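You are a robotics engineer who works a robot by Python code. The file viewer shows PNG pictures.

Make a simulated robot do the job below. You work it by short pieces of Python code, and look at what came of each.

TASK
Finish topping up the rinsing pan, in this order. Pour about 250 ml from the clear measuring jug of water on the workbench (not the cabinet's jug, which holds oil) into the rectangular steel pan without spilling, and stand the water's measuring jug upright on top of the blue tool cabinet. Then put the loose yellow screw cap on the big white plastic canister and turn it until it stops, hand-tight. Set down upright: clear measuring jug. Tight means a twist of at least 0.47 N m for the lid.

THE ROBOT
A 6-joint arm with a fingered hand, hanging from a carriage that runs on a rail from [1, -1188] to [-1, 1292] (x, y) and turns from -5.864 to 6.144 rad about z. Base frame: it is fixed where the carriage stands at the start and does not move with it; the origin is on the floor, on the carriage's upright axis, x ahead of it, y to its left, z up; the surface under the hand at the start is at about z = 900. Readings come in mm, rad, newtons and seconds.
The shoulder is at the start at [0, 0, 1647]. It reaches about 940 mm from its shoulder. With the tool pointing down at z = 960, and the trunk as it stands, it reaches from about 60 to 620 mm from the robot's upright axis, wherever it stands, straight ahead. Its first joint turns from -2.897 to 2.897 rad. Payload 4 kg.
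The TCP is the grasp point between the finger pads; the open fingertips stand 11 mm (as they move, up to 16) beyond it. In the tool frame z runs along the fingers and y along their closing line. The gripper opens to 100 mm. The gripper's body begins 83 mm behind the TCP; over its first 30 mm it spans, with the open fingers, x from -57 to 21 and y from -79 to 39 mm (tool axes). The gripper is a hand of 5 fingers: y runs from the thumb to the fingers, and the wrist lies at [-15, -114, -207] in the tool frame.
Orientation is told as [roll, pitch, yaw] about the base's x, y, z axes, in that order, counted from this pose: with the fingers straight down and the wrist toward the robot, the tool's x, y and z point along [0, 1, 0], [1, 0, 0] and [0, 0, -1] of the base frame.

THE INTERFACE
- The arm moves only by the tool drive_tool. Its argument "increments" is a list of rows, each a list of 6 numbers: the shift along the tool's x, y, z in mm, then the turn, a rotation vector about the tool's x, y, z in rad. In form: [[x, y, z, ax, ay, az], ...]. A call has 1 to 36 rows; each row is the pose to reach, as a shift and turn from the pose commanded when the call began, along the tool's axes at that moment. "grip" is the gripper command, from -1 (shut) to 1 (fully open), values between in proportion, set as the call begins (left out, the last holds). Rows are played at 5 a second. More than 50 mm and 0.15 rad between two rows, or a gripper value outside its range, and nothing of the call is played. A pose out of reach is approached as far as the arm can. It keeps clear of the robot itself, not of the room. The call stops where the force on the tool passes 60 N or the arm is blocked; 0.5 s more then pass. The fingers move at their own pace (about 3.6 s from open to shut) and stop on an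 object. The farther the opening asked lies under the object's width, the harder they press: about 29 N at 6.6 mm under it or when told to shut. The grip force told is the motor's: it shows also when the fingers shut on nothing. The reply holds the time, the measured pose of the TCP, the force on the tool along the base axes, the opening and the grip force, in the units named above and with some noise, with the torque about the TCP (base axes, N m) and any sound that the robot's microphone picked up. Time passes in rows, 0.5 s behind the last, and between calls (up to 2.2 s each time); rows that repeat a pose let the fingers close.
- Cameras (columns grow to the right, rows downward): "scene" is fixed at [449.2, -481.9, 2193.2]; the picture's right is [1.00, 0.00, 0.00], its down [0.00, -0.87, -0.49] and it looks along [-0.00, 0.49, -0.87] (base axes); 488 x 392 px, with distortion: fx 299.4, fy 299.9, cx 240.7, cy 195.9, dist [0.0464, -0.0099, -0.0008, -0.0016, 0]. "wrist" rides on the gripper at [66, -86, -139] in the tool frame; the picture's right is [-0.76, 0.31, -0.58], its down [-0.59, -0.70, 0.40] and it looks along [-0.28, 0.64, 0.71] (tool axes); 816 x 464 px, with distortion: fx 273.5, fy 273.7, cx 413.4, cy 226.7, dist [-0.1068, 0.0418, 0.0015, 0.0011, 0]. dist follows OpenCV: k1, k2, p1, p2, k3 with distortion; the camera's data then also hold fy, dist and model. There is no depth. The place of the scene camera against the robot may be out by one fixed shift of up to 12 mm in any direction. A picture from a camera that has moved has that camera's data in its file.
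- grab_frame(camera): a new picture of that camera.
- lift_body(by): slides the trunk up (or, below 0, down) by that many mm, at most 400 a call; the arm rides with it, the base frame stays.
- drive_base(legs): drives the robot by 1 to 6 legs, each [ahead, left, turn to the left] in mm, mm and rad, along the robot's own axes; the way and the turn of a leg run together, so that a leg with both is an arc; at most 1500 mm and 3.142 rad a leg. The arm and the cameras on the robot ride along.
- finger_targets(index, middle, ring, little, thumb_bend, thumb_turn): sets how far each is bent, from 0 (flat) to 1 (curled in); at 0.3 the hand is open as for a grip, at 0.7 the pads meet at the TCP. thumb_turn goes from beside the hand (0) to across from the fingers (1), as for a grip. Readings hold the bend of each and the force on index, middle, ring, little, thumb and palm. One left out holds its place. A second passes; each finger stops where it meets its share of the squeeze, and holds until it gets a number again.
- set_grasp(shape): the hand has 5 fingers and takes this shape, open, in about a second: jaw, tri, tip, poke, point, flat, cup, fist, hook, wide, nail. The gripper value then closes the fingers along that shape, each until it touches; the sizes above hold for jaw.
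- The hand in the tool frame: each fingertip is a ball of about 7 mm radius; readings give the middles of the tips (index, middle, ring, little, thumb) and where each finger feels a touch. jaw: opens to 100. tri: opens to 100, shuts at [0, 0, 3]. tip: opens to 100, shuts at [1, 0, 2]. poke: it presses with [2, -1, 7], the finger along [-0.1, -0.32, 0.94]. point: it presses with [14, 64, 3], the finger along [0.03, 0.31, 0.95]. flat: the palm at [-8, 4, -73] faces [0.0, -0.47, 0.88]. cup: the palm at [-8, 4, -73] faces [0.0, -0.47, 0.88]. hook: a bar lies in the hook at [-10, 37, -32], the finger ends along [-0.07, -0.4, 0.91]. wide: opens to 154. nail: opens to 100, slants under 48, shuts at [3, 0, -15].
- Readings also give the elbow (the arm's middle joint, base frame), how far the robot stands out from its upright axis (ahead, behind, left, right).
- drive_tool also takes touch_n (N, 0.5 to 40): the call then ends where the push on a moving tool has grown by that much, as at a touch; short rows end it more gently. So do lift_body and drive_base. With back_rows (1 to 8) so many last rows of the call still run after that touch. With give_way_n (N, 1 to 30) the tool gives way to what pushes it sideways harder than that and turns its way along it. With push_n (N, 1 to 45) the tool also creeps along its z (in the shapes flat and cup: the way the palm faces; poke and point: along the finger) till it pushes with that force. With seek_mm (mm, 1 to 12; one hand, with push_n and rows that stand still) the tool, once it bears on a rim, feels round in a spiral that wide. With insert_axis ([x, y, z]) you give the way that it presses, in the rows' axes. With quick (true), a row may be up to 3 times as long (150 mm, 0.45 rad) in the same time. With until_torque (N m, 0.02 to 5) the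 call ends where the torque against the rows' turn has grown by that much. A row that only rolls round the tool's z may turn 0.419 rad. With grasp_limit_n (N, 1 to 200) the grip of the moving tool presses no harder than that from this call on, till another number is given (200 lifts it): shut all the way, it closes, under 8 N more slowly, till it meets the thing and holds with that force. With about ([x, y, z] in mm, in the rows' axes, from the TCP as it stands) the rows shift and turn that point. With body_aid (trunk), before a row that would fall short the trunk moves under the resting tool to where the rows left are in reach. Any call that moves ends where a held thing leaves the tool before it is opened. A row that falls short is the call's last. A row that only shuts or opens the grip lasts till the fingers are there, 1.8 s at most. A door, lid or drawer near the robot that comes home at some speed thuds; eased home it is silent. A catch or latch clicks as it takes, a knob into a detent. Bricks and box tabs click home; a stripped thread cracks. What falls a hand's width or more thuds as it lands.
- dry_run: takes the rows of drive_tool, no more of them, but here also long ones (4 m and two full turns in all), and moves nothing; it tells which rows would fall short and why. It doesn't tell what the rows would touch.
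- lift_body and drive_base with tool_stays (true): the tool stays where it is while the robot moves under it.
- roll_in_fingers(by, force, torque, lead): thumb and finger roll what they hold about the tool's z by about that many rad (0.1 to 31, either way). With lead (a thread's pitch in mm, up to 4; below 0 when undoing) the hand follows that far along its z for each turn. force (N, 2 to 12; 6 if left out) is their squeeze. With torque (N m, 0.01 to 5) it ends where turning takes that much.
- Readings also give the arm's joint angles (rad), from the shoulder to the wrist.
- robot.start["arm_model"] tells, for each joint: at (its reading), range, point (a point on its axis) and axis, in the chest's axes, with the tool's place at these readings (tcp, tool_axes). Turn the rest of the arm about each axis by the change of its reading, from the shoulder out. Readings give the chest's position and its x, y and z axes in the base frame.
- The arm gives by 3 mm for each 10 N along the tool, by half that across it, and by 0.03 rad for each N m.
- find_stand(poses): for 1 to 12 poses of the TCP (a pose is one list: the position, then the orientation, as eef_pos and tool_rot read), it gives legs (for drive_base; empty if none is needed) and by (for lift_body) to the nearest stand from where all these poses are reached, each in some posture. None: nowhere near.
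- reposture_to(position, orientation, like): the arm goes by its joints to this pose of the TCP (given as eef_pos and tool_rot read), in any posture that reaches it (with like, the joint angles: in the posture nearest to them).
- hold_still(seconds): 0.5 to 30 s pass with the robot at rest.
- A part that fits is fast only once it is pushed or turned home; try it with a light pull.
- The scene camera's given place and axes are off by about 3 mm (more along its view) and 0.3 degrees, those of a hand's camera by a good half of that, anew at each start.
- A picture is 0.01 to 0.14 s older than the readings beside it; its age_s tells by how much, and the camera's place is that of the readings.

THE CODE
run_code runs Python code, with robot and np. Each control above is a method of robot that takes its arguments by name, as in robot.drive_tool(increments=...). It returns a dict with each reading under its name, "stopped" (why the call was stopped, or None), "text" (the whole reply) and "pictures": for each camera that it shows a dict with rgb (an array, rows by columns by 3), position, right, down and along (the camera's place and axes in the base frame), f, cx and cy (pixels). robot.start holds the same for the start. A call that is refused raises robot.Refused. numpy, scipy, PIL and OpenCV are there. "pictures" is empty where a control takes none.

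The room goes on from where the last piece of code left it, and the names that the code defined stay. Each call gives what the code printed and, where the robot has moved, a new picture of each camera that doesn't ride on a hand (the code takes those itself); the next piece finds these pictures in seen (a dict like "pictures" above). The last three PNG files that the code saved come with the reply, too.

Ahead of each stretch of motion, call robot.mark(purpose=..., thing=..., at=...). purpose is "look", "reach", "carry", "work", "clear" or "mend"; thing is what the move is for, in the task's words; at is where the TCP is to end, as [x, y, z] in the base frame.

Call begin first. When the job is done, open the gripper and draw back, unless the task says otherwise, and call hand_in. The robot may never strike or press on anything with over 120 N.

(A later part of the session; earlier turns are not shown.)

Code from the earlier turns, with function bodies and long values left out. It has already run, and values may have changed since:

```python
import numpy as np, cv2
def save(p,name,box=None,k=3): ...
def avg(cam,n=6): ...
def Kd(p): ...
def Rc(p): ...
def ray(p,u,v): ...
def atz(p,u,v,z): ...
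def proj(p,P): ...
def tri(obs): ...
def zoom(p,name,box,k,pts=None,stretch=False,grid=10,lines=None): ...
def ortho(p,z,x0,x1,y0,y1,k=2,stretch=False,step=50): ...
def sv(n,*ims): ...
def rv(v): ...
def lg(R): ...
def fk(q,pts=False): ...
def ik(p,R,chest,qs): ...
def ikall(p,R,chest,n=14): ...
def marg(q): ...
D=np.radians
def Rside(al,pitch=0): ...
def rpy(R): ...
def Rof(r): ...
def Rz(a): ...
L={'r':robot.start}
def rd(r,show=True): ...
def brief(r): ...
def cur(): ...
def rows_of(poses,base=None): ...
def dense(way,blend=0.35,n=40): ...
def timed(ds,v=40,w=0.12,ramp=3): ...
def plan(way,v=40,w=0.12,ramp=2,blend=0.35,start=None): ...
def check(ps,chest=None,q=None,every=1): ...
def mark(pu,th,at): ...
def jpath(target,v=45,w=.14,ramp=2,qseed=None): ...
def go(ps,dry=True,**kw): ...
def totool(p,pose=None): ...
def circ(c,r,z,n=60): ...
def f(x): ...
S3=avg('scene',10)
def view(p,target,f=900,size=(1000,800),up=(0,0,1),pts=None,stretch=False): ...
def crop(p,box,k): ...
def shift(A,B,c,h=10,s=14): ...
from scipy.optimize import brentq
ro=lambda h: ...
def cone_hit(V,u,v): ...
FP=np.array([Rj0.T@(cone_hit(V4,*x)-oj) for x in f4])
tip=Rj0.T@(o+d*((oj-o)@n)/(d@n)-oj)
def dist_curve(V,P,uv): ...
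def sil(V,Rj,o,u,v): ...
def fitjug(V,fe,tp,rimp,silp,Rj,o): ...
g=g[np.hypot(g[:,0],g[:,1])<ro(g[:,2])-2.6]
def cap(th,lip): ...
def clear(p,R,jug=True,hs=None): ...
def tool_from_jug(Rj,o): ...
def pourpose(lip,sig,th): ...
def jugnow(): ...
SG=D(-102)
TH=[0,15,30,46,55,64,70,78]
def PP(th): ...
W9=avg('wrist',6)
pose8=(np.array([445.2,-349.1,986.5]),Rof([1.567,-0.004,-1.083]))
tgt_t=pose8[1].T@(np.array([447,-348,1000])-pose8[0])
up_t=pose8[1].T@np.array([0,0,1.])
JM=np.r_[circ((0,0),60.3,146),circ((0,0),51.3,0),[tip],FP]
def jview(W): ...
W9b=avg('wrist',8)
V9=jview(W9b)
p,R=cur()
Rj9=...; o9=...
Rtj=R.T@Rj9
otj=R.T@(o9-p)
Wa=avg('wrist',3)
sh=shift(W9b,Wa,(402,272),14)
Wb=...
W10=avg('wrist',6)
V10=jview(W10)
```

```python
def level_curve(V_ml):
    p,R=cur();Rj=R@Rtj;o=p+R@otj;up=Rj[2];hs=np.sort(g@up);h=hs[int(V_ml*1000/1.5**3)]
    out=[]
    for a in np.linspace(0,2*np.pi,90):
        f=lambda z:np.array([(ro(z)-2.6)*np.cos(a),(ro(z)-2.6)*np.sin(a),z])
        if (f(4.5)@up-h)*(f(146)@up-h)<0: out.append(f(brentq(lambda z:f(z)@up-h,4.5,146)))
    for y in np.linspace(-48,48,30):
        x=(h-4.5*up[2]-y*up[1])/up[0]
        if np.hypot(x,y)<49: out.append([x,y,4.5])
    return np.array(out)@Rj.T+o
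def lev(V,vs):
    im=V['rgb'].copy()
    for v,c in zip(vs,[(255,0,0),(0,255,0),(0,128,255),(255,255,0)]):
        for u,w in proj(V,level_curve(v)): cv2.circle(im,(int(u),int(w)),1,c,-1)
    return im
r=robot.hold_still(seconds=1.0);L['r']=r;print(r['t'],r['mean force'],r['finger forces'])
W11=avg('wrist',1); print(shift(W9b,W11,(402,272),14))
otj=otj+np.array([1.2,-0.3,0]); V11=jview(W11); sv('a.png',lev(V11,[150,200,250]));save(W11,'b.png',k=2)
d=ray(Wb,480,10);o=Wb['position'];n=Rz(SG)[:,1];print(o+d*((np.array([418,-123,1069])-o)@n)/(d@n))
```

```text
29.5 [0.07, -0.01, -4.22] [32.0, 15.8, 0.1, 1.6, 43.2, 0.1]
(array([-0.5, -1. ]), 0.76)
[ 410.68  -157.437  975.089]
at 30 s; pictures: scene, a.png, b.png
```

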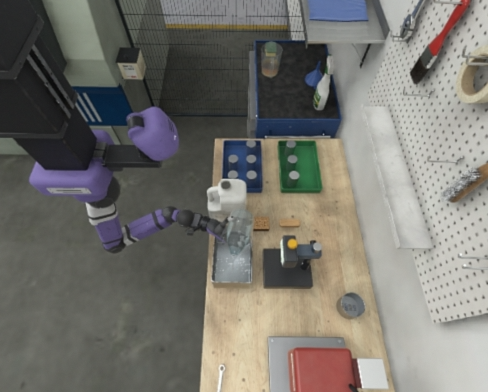

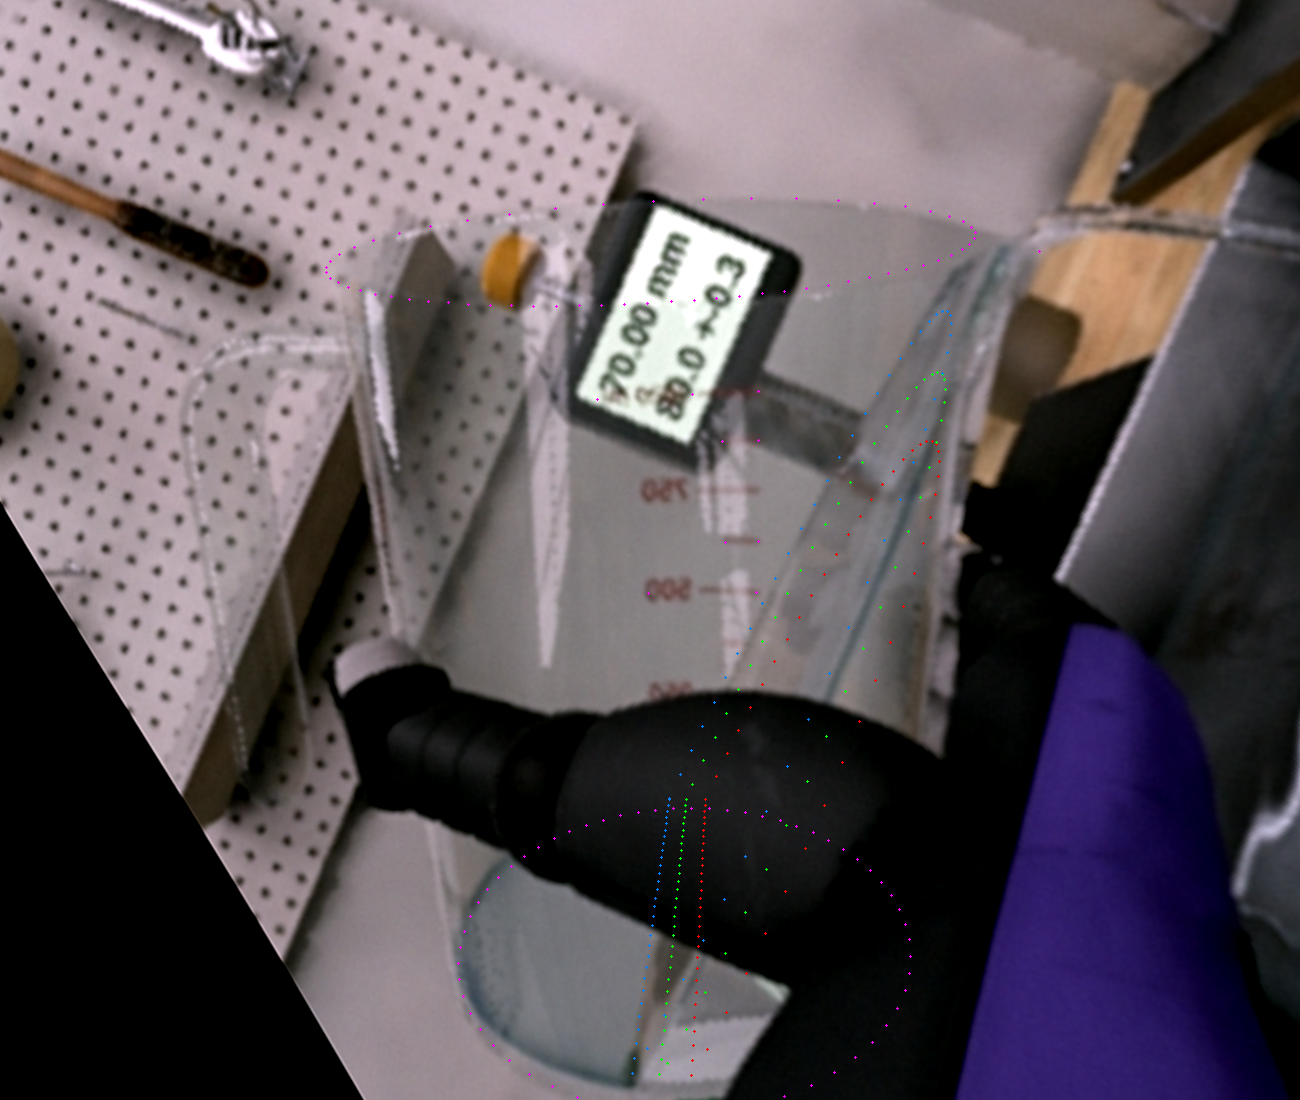

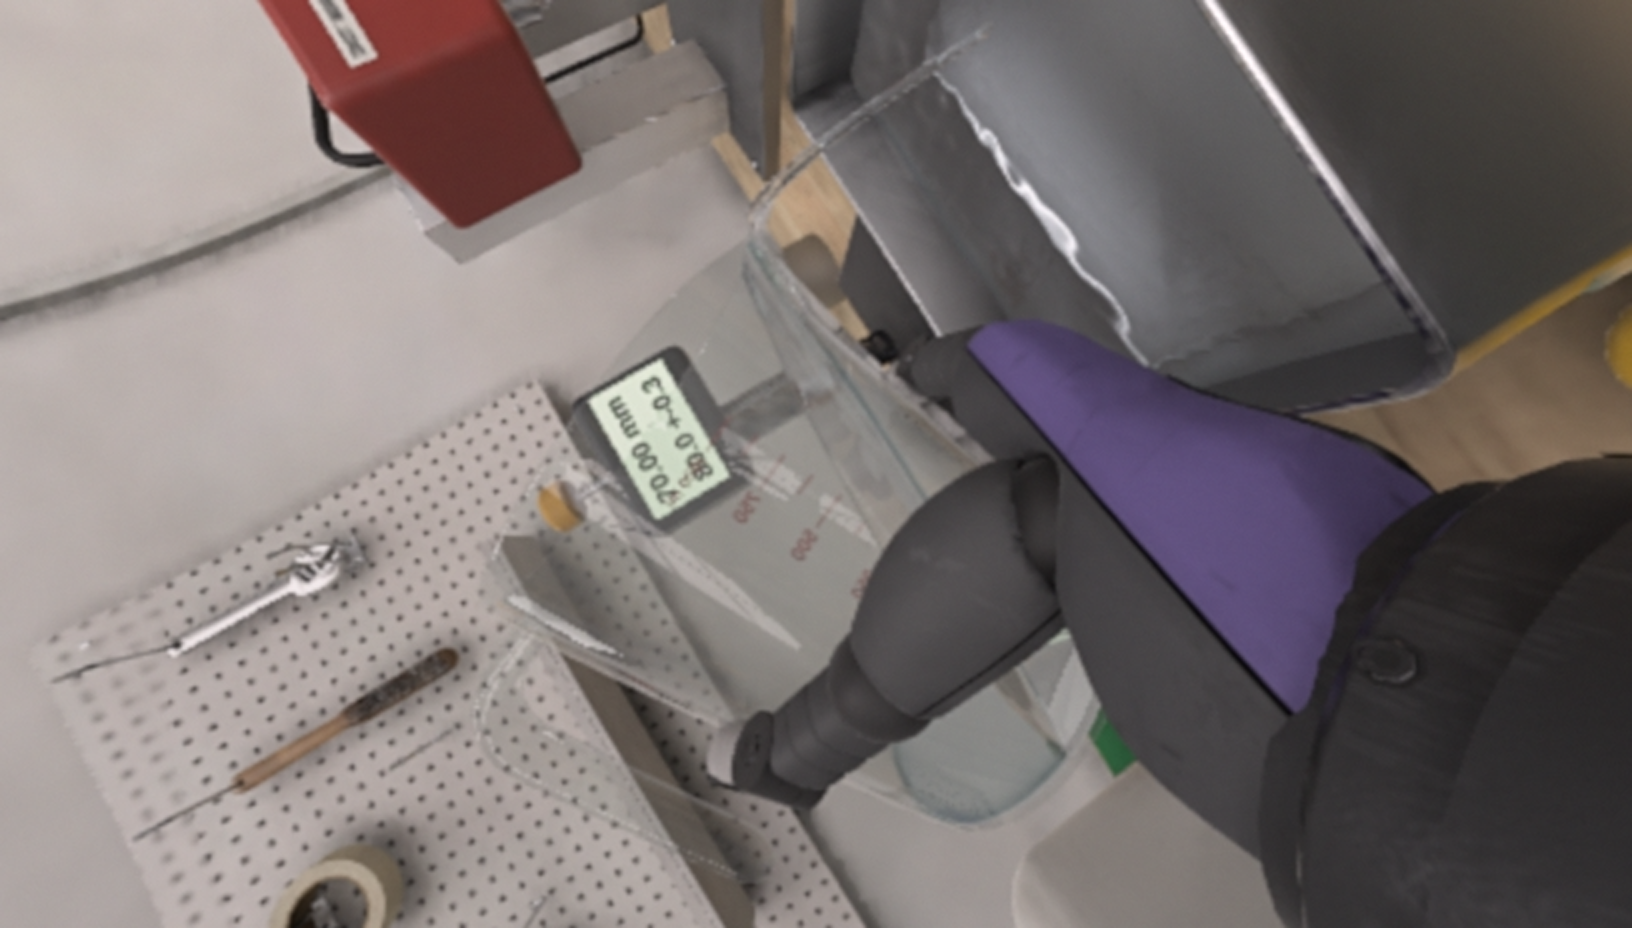

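```python
mark('work','clear measuring jug',PP(71)[0])
go([PP(t) for t in np.linspace(65,71,8)],dry=False)
r=robot.hold_still(seconds=1.0);L['r']=r;print(r['t'],r['mean force'],r['finger forces'],jugnow())
W12=avg('wrist',1); print(shift(W9b,W12,(402,272),14))
V12=jview(W12); sv('a.png',lev(V12,[90,122,155,190]))
```

```text
{'t': 31.6, 'stopped': None, 'eef_pos': [438.1, -34.1, 1105.2], 'tool_rot': [2.715, 0.856, -0.645], 'force': [0.1, 1.2, -3.3], 'torque': [0.03, 0.02, 0.0], 'width': 106.0, 'gripper_force': 29.1, 'finger forces': [32.1, 15.5, 0.0, 1.3, 43.3, 0.0], 'joint angles': [-0.436, -0.335, 0.0, 2.241, 0.768, -0.225, 2.637], 'chest position': [-0.4, -1.0, 1362.5]} {'touch': [[9.5, 52.7, -31.8], [-12.3, 52.0, 1.9], None, [-44.9, 41.9, -36.4], [1.0, -55.9, -6.5]], "joints allow a turn about the tool's z of": [0.175, -1.396]}
32.6 [-0.07, -0.12, -3.15] [31.9, 15.4, 0.0, 1.3, 43.3, 0.1] {'tilt': np.float64(70.91), 'side': np.float64(-0.01), 'lip': array([ 417.3, -122.6, 1055.4]), 'base': array([ 451. ,   34.9, 1078.5])}
(array([-0.75, -1.25]), 0.76)
at 33 s; pictures: scene, a.png
```

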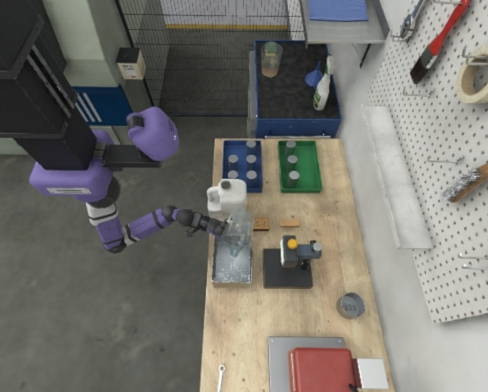

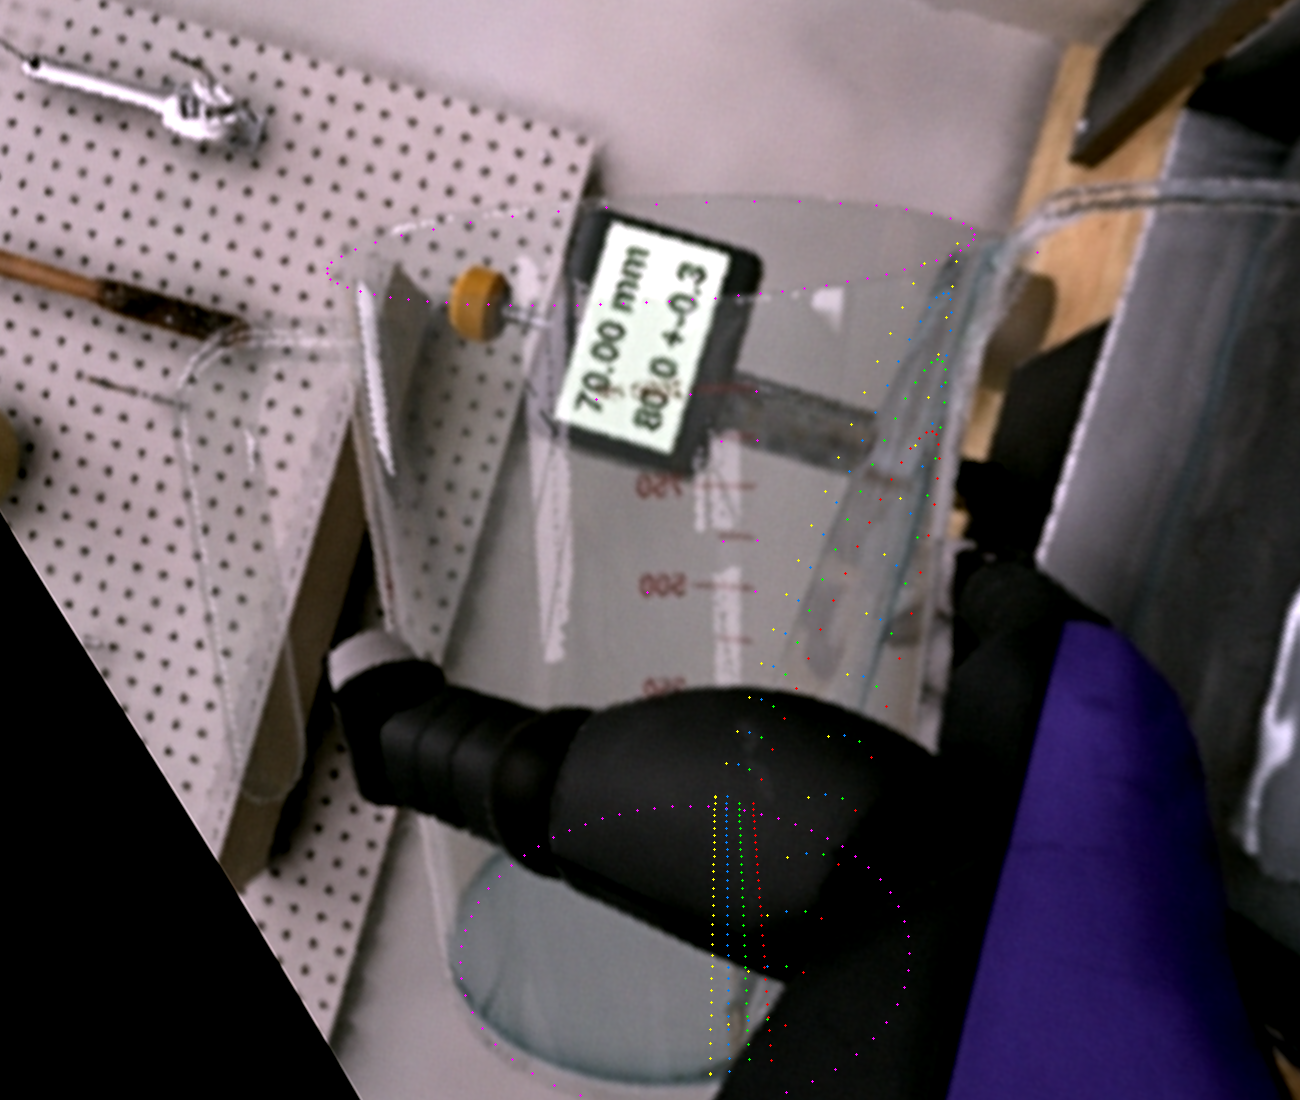

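```python
mark('work','clear measuring jug',PP(48)[0])
go([PP(t) for t in (70.3,68.3,65,61,57,53,50,48)],dry=False)
r=robot.hold_still(seconds=3.0);L['r']=r;print(r['t'],r['mean force'],r['finger forces'],jugnow())
W13=avg('wrist',6); print(shift(W9b,W13,(402,272),14)); S13=avg('scene',8)
V13=jview(W13); sv('a.png',lev(V13,[90,122,155,190]));save(W13,'b.png',k=2);zoom(S13,'c.png',(170,190,290,310),8)
```

```text
{'t': 34.6, 'stopped': None, 'eef_pos': [439.4, -25.3, 1113.8], 'tool_rot': [2.259, 0.631, -0.957], 'force': [0.3, -0.2, -3.6], 'torque': [-0.03, -0.01, -0.03], 'width': 105.9, 'gripper_force': 29.3, 'finger forces': [31.7, 15.5, 0.0, 1.3, 43.6, 0.1], 'joint angles': [-0.379, -0.354, 0.0, 2.255, 0.686, -0.204, 2.258], 'chest position': [-0.4, -1.0, 1362.5]} {'touch': [[7.5, 52.3, -31.9], [-11.8, 52.0, 2.0], None, [-44.1, 42.1, -36.3], [0.9, -56.7, -6.1]], "joints allow a turn about the tool's z of": [0.524, -1.92]}
37.6 [-0.09, 0.11, -2.76] [31.6, 15.4, 0.1, 1.4, 43.6, 0.1] {'tilt': np.float64(48.04), 'side': np.float64(-0.12), 'lip': array([ 415.5, -125.8, 1103.1]), 'base': array([ 448.9,   28. , 1061.8])}
(array([-0.75, -1.  ]), 0.82)
at 38 s; pictures: scene, a.png, b.png, c.png
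```

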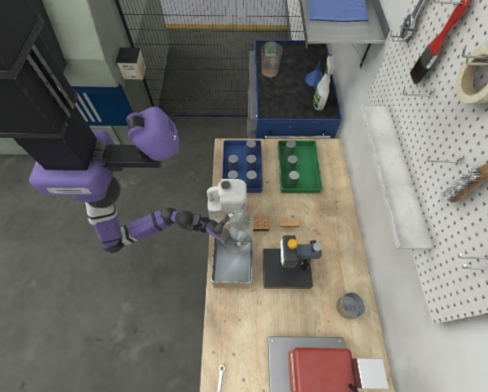

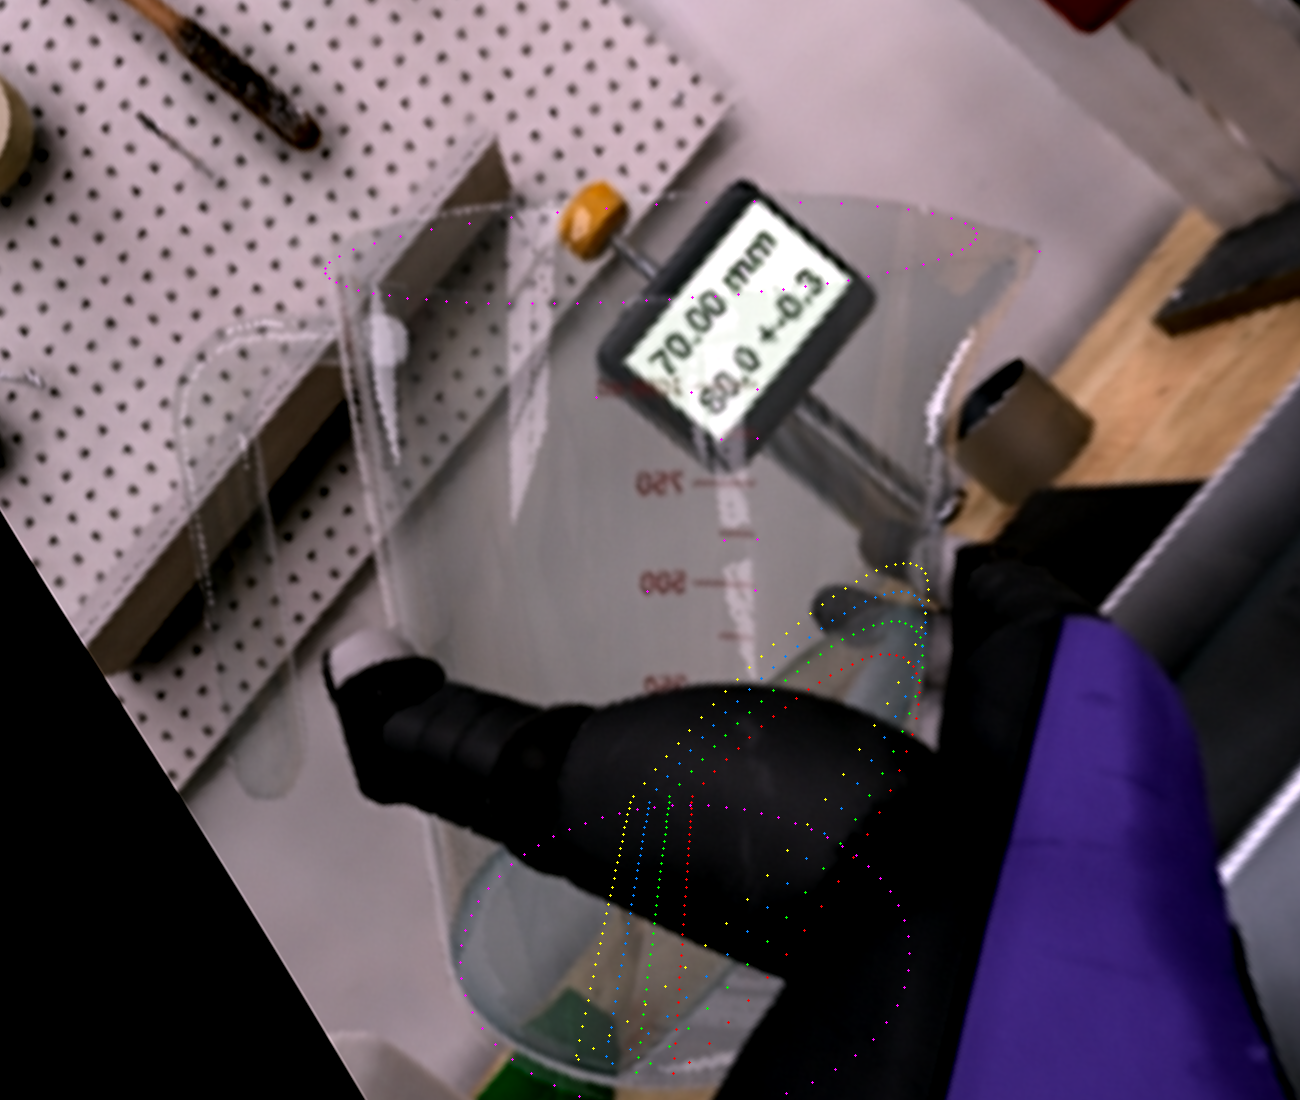

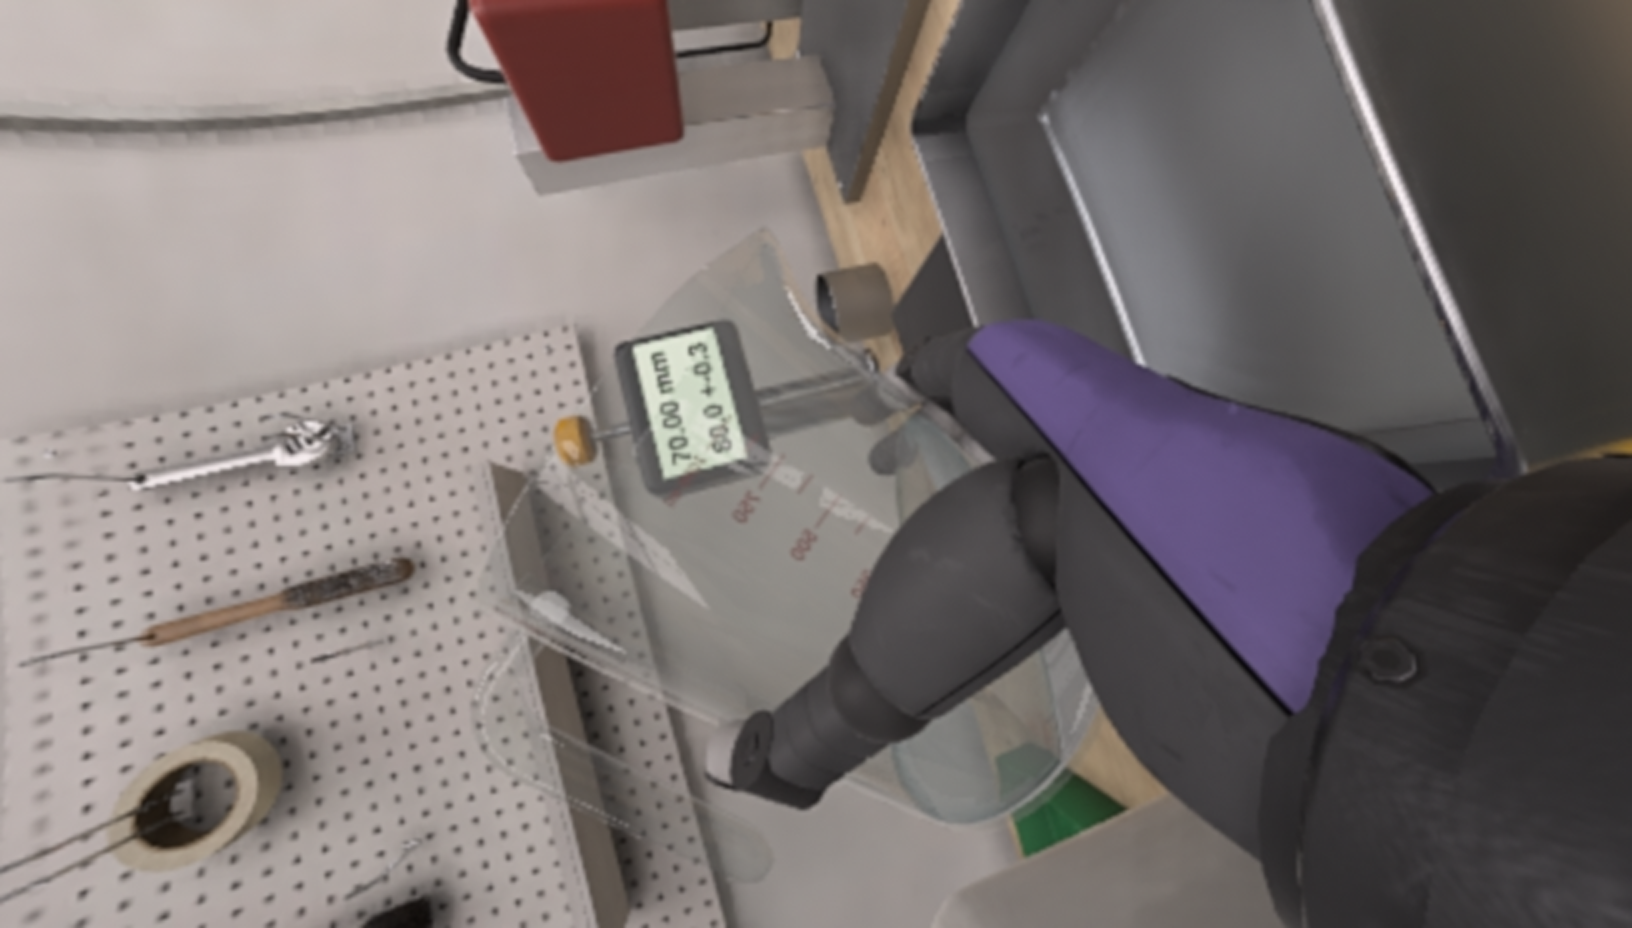

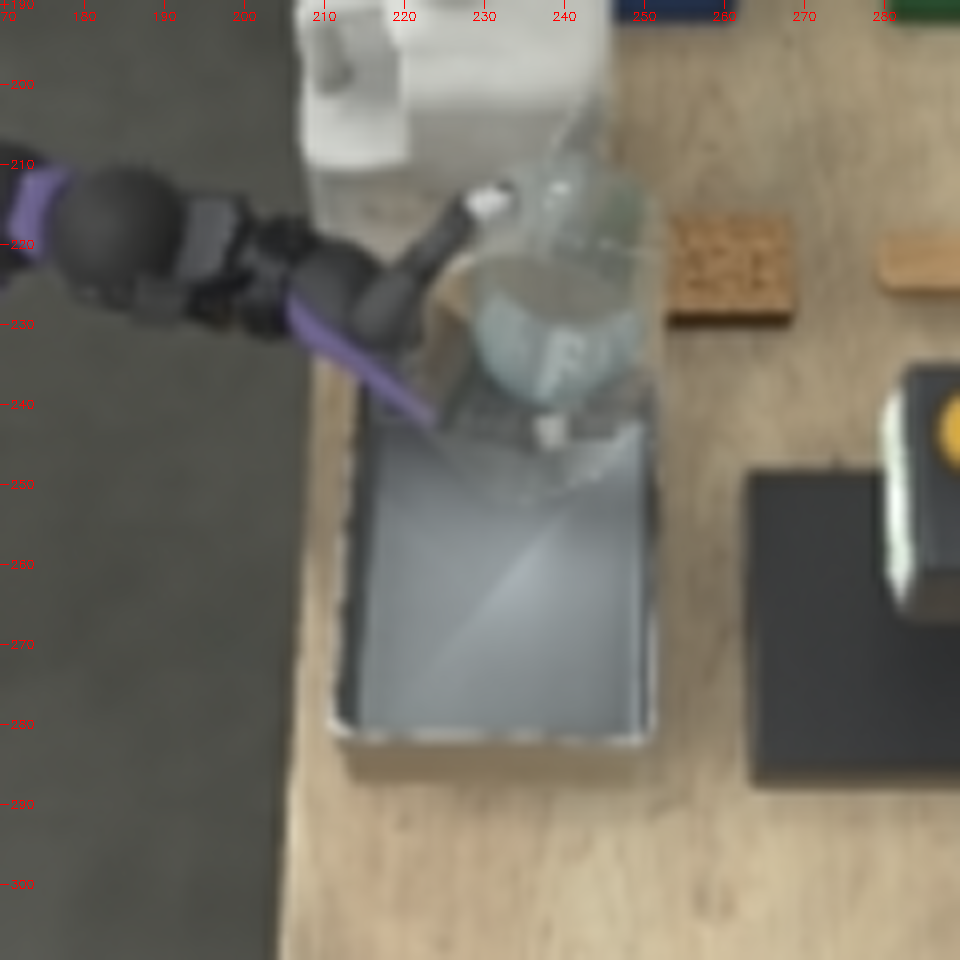

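```python
Rc_=Rside(D(28))
ps=plan([([448,-45,1135],Rc_)],25,.09,ramp=2); print([min(clear(*x).values()) for x in ps]); check(ps,every=5)
assert min(min(clear(*x).values()) for x in ps)>=10
mark('carry','clear measuring jug',[448,-45,1285])
go(ps)
brief(robot.lift_body(by=150))
W14=avg('wrist',6);S14=avg('scene',6); print(shift(W9b,W14,(402,272),14),jugnow())
save(W14,'a.png',k=2)
```

```text
[14, 17, 21, 22, 22, 23, 24, 26, 29, 32, 36, 38, 38]
0 [ 440.  -26. 1114.] [-0.37 -0.36  0.    2.26  0.68 -0.2   2.24] 0.0 0.31 el [ -88.  -35. 1002.] j5 [ 143.   55. 1047.] j6 [ 215.   31. 1066.]
5 [ 443.  -34. 1123.] [-0.11 -0.39  0.    2.32  0.35 -0.3   1.94] 0.0 0.25 el [-105.  -13. 1005.] j5 [ 140.   15. 1058.] j6 [ 212.   -4. 1084.]
10 [ 447.  -43. 1133.] [ 0.16 -0.36  0.    2.39  0.01 -0.45  1.65] 0.0 0.18 el [ -95.   15. 1002.] j5 [ 142.  -24. 1079.] j6 [ 211.  -36. 1113.]
12 [ 448.  -45. 1135.] [ 0.21 -0.35  0.    2.4  -0.06 -0.48  1.6 ] 0.0 0.16 el [ -90.   18. 1001.] j5 [ 143.  -31. 1084.] j6 [ 212.  -41. 1120.]
{'t': 40.4, 'stopped': None, 'eef_pos': [447.9, -46.1, 1135.6], 'tool_rot': [1.574, -0.002, -1.084], 'force': [0.6, 0.3, -2.3], 'torque': [-0.02, 0.02, -0.02], 'width': 105.9, 'gripper_force': 29.1, 'finger forces': [31.0, 15.1, 0.0, 1.3, 44.3, 0.0], 'joint angles': [0.229, -0.347, 0.0, 2.403, -0.082, -0.48, 1.611], 'chest position': [-0.4, -1.0, 1362.5]} {'touch': [[7.8, 51.3, -31.6], [-11.3, 51.8, 1.9], None, [-44.3, 42.0, -36.0], [0.8, -56.3, -6.1]], "joints allow a turn about the tool's z of": [0.349, -1.92]}
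{'t': 42.8, 'stopped': None, 'eef_pos': [448.5, -46.5, 1285.4], 'tool_rot': [1.573, 0.001, -1.08], 'force': [0.7, -0.6, -2.9], 'torque': [-0.03, -0.04, 0.01], 'width': 105.9, 'gripper_force': 28.9, 'finger forces': [31.0, 15.0, 0.0, 1.4, 44.3, 0.0], 'joint angles': [0.227, -0.346, 0.0, 2.402, -0.08, -0.48, 1.611], 'chest position': [-0.4, 0.4, 1512.9]} {'touch': [[7.7, 51.9, -32.2], [-12.4, 52.4, 2.3], None, [-44.5, 42.0, -36.4], [0.7, -55.4, -6.0]]}
(array([-0.75, -0.75]), 0.84) {'tilt': np.float64(6.35), 'side': np.float64(-5.55), 'lip': array([ 442.8, -119.6, 1358.9]), 'base': array([ 438.5,  -51.6, 1211.2])}
at 43 s; pictures: scene, a.png
```

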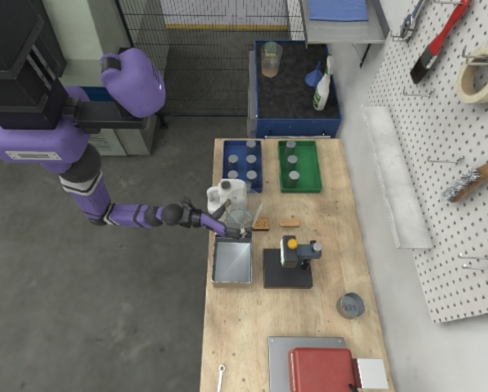

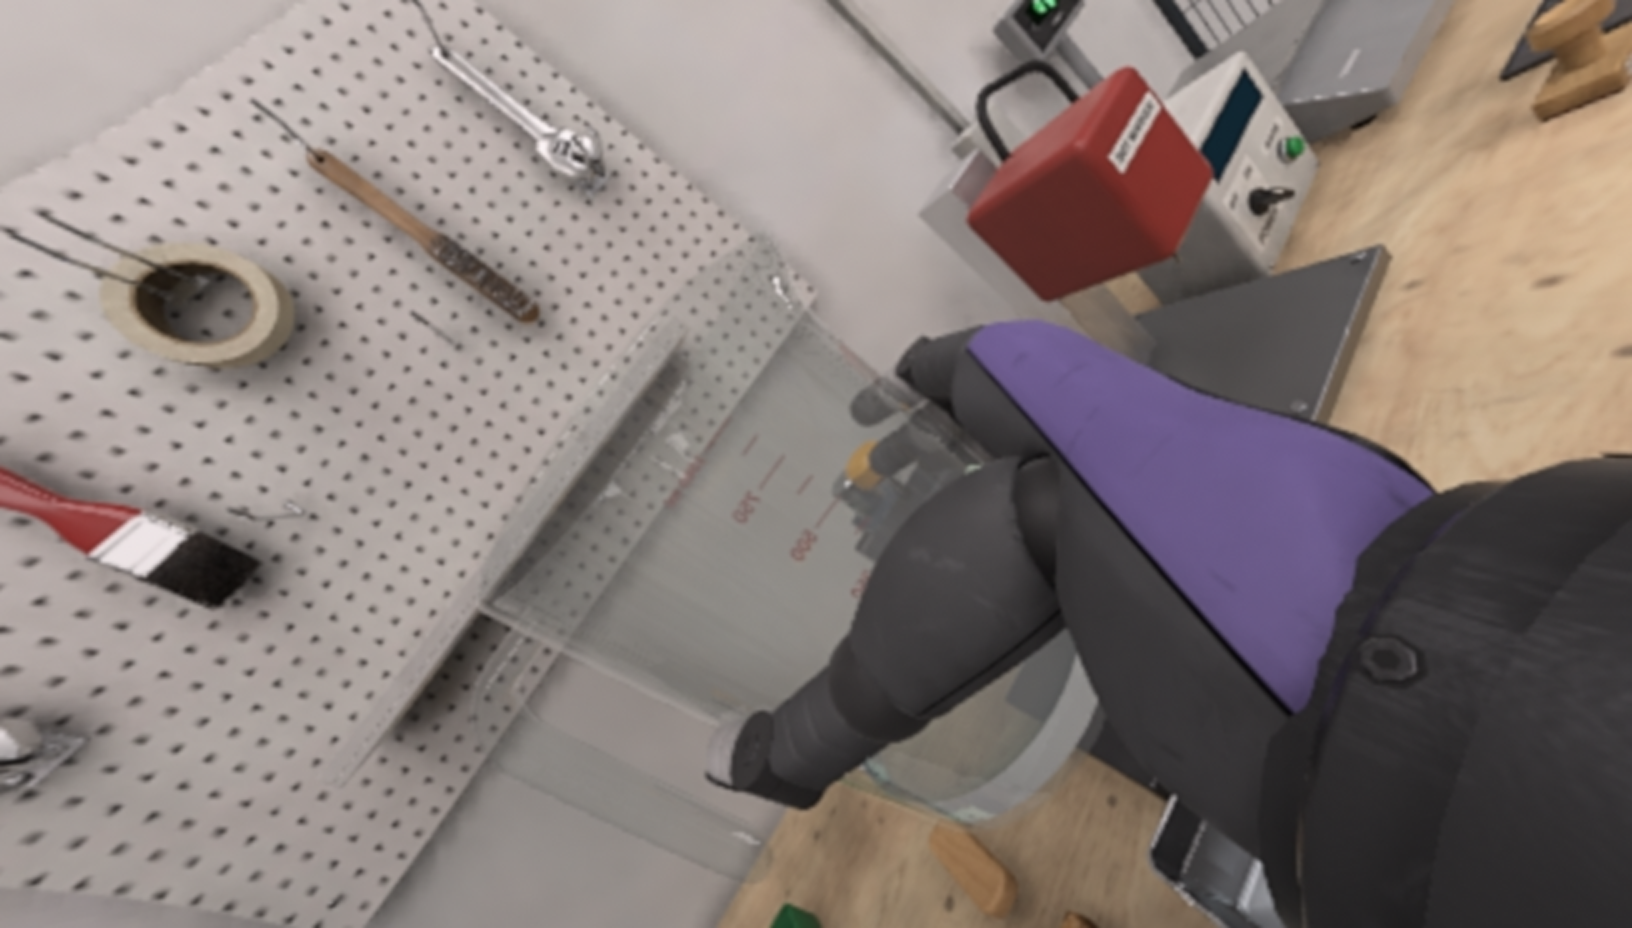

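```python
zz=[]
for W,uv in[(W11,(508,440)),(W11,(512,462)),(W13,(470,458))]:
    d=ray(W,*uv);o=W['position'];X=o+d*(455-o[0])/d[0];zz.append(X[2]);print(X)
assert max(zz)<1140
mark('carry','clear measuring jug',[448,784,1285])
brief(robot.drive_base(legs=[[0,830,0]]))
W15=avg('wrist',6);S15=avg('scene',8); print(shift(W9b,W15,(402,272),14),jugnow())
save(W15,'a.png',k=2); zoom(S15,'b.png',(180,170,290,310),8)
```

```text
[ 455.     104.78  1106.222]
[ 455.     118.583 1111.891]
[ 455.     103.272 1104.966]
{'t': 47.3, 'stopped': None, 'eef_pos': [447.0, 782.3, 1286.9], 'tool_rot': [1.575, -0.001, -1.095], 'force': [-0.2, 0.5, -2.6], 'torque': [-0.03, -0.03, 0.02], 'width': 105.9, 'gripper_force': 28.7, 'finger forces': [30.9, 15.1, 0.0, 1.4, 44.2, 0.1], 'joint angles': [0.223, -0.347, 0.0, 2.405, -0.077, -0.482, 1.609], 'chest position': [-2.0, 834.7, 1512.1]} {'touch': [[7.8, 52.3, -31.9], [-12.1, 51.6, 2.1], None, [-44.6, 41.5, -35.6], [0.7, -56.0, -6.4]]}
(array([-0.75, -0.75]), 0.83) {'tilt': np.float64(6.22), 'side': np.float64(-5.39), 'lip': array([ 440. ,  709.3, 1360.5]), 'base': array([ 437.2,  777.3, 1212.6])}
at 47 s; pictures: scene, a.png, b.png
```

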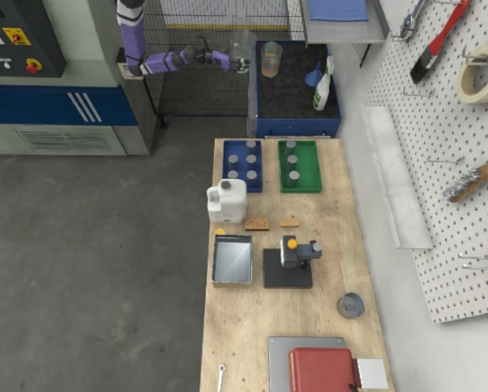

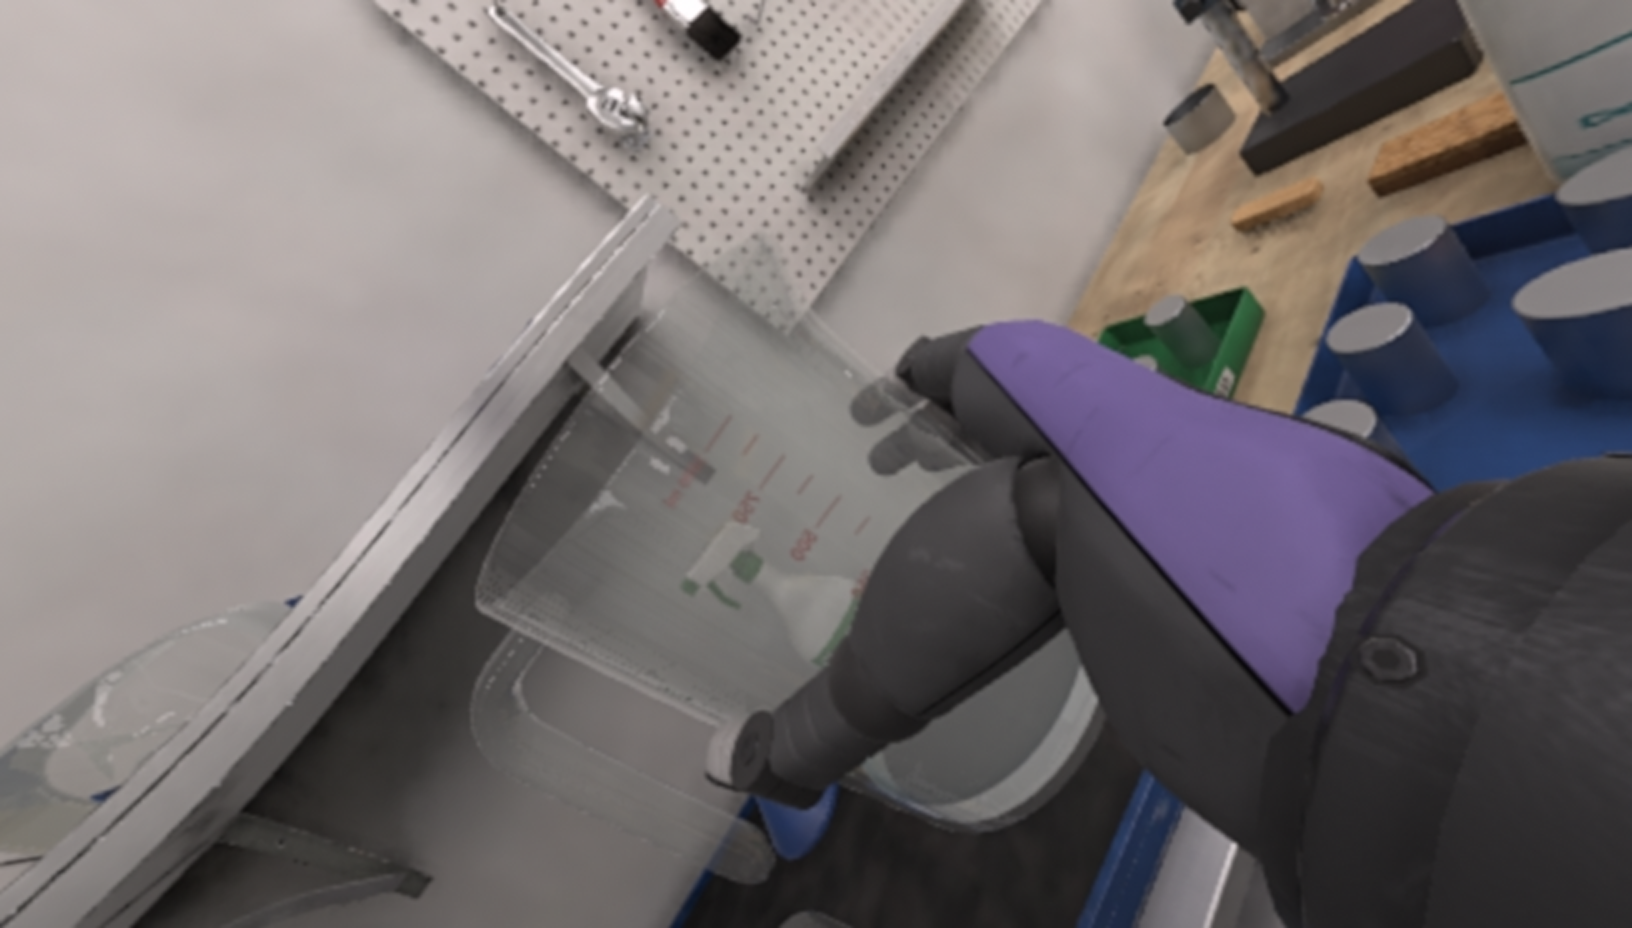

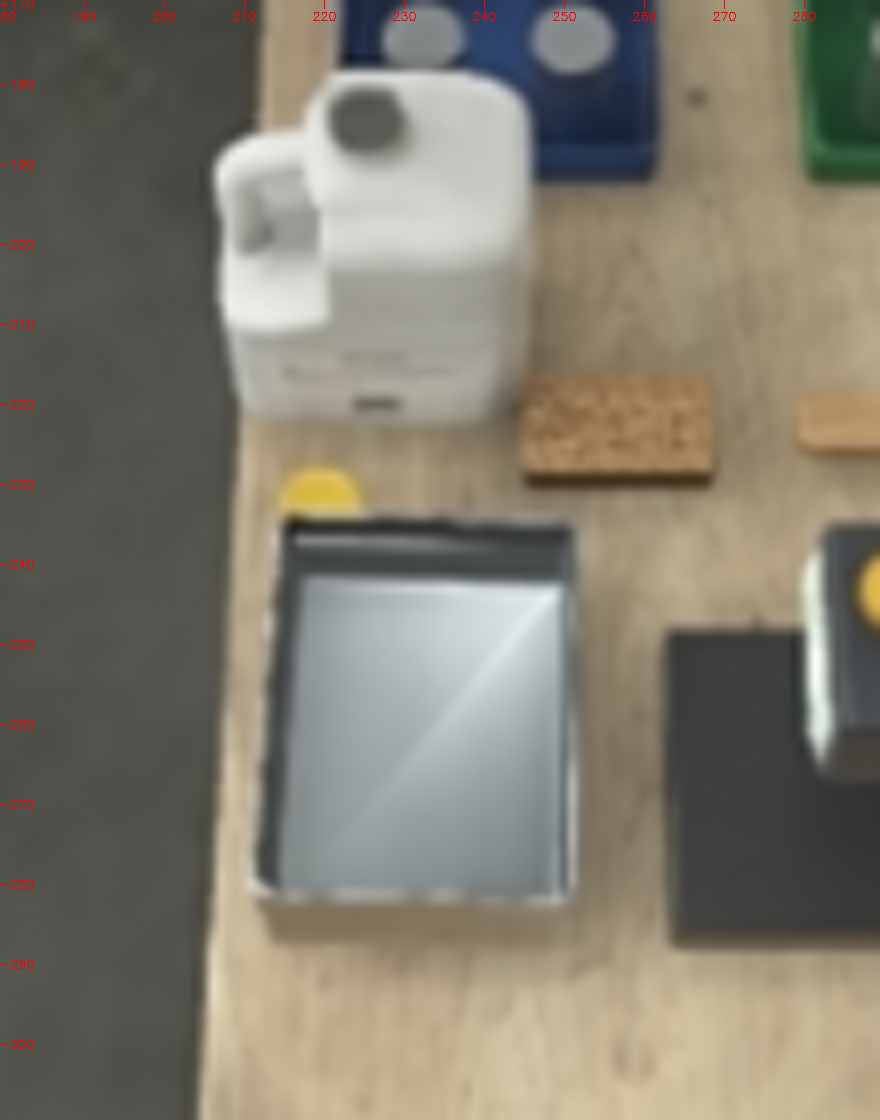

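```python
zoom(W15,'a.png',(320,340,660,464),5,stretch=True)
sv('b.png',ortho(S3,990,450,1050,600,1200,1.4),ortho(W15,990,450,1050,600,1200,1.4))
print(tri([(W15,324,98),(S3,305.5,42)]))
for z in(940,960,980,1000,1020):
    print(z,[atz(W15,*uv,z)[:2].round() for uv in[(540,462),(571,387),(550,462),(567,462),(395,429)]],[atz(S3,*uv,z)[:2].round() for uv in[(256,100),(257.5,100),(290,118.3),(304.5,79)]])
```

```text
(array([ 698.841,  612.332, 1454.781]), [array([1.5, 0.3]), array([ 0.1, -0.7])])
940 [array([551., 877.]), array([553., 771.]), array([540., 868.]), array([522., 854.]), array([ 876., 1051.])] [array([535., 847.]), array([544., 847.]), array([721., 707.]), array([ 832., 1020.])]
960 [array([538., 873.]), array([540., 772.]), array([528., 865.]), array([510., 851.]), array([ 847., 1039.])] [array([534., 826.]), array([542., 826.]), array([717., 688.]), array([826., 996.])]
980 [array([525., 869.]), array([527., 773.]), array([515., 861.]), array([499., 848.]), array([ 818., 1026.])] [array([532., 804.]), array([541., 804.]), array([712., 669.]), array([820., 972.])]
1000 [array([512., 865.]), array([514., 774.]), array([503., 858.]), array([487., 846.]), array([ 789., 1014.])] [array([531., 783.]), array([539., 783.]), array([708., 650.]), array([813., 948.])]
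1020 [array([499., 861.]), array([501., 776.]), array([490., 854.]), array([475., 843.]), array([ 761., 1002.])] [array([529., 762.]), array([538., 762.]), array([704., 631.]), array([807., 924.])]
at 47 s; pictures: a.png, b.png
```

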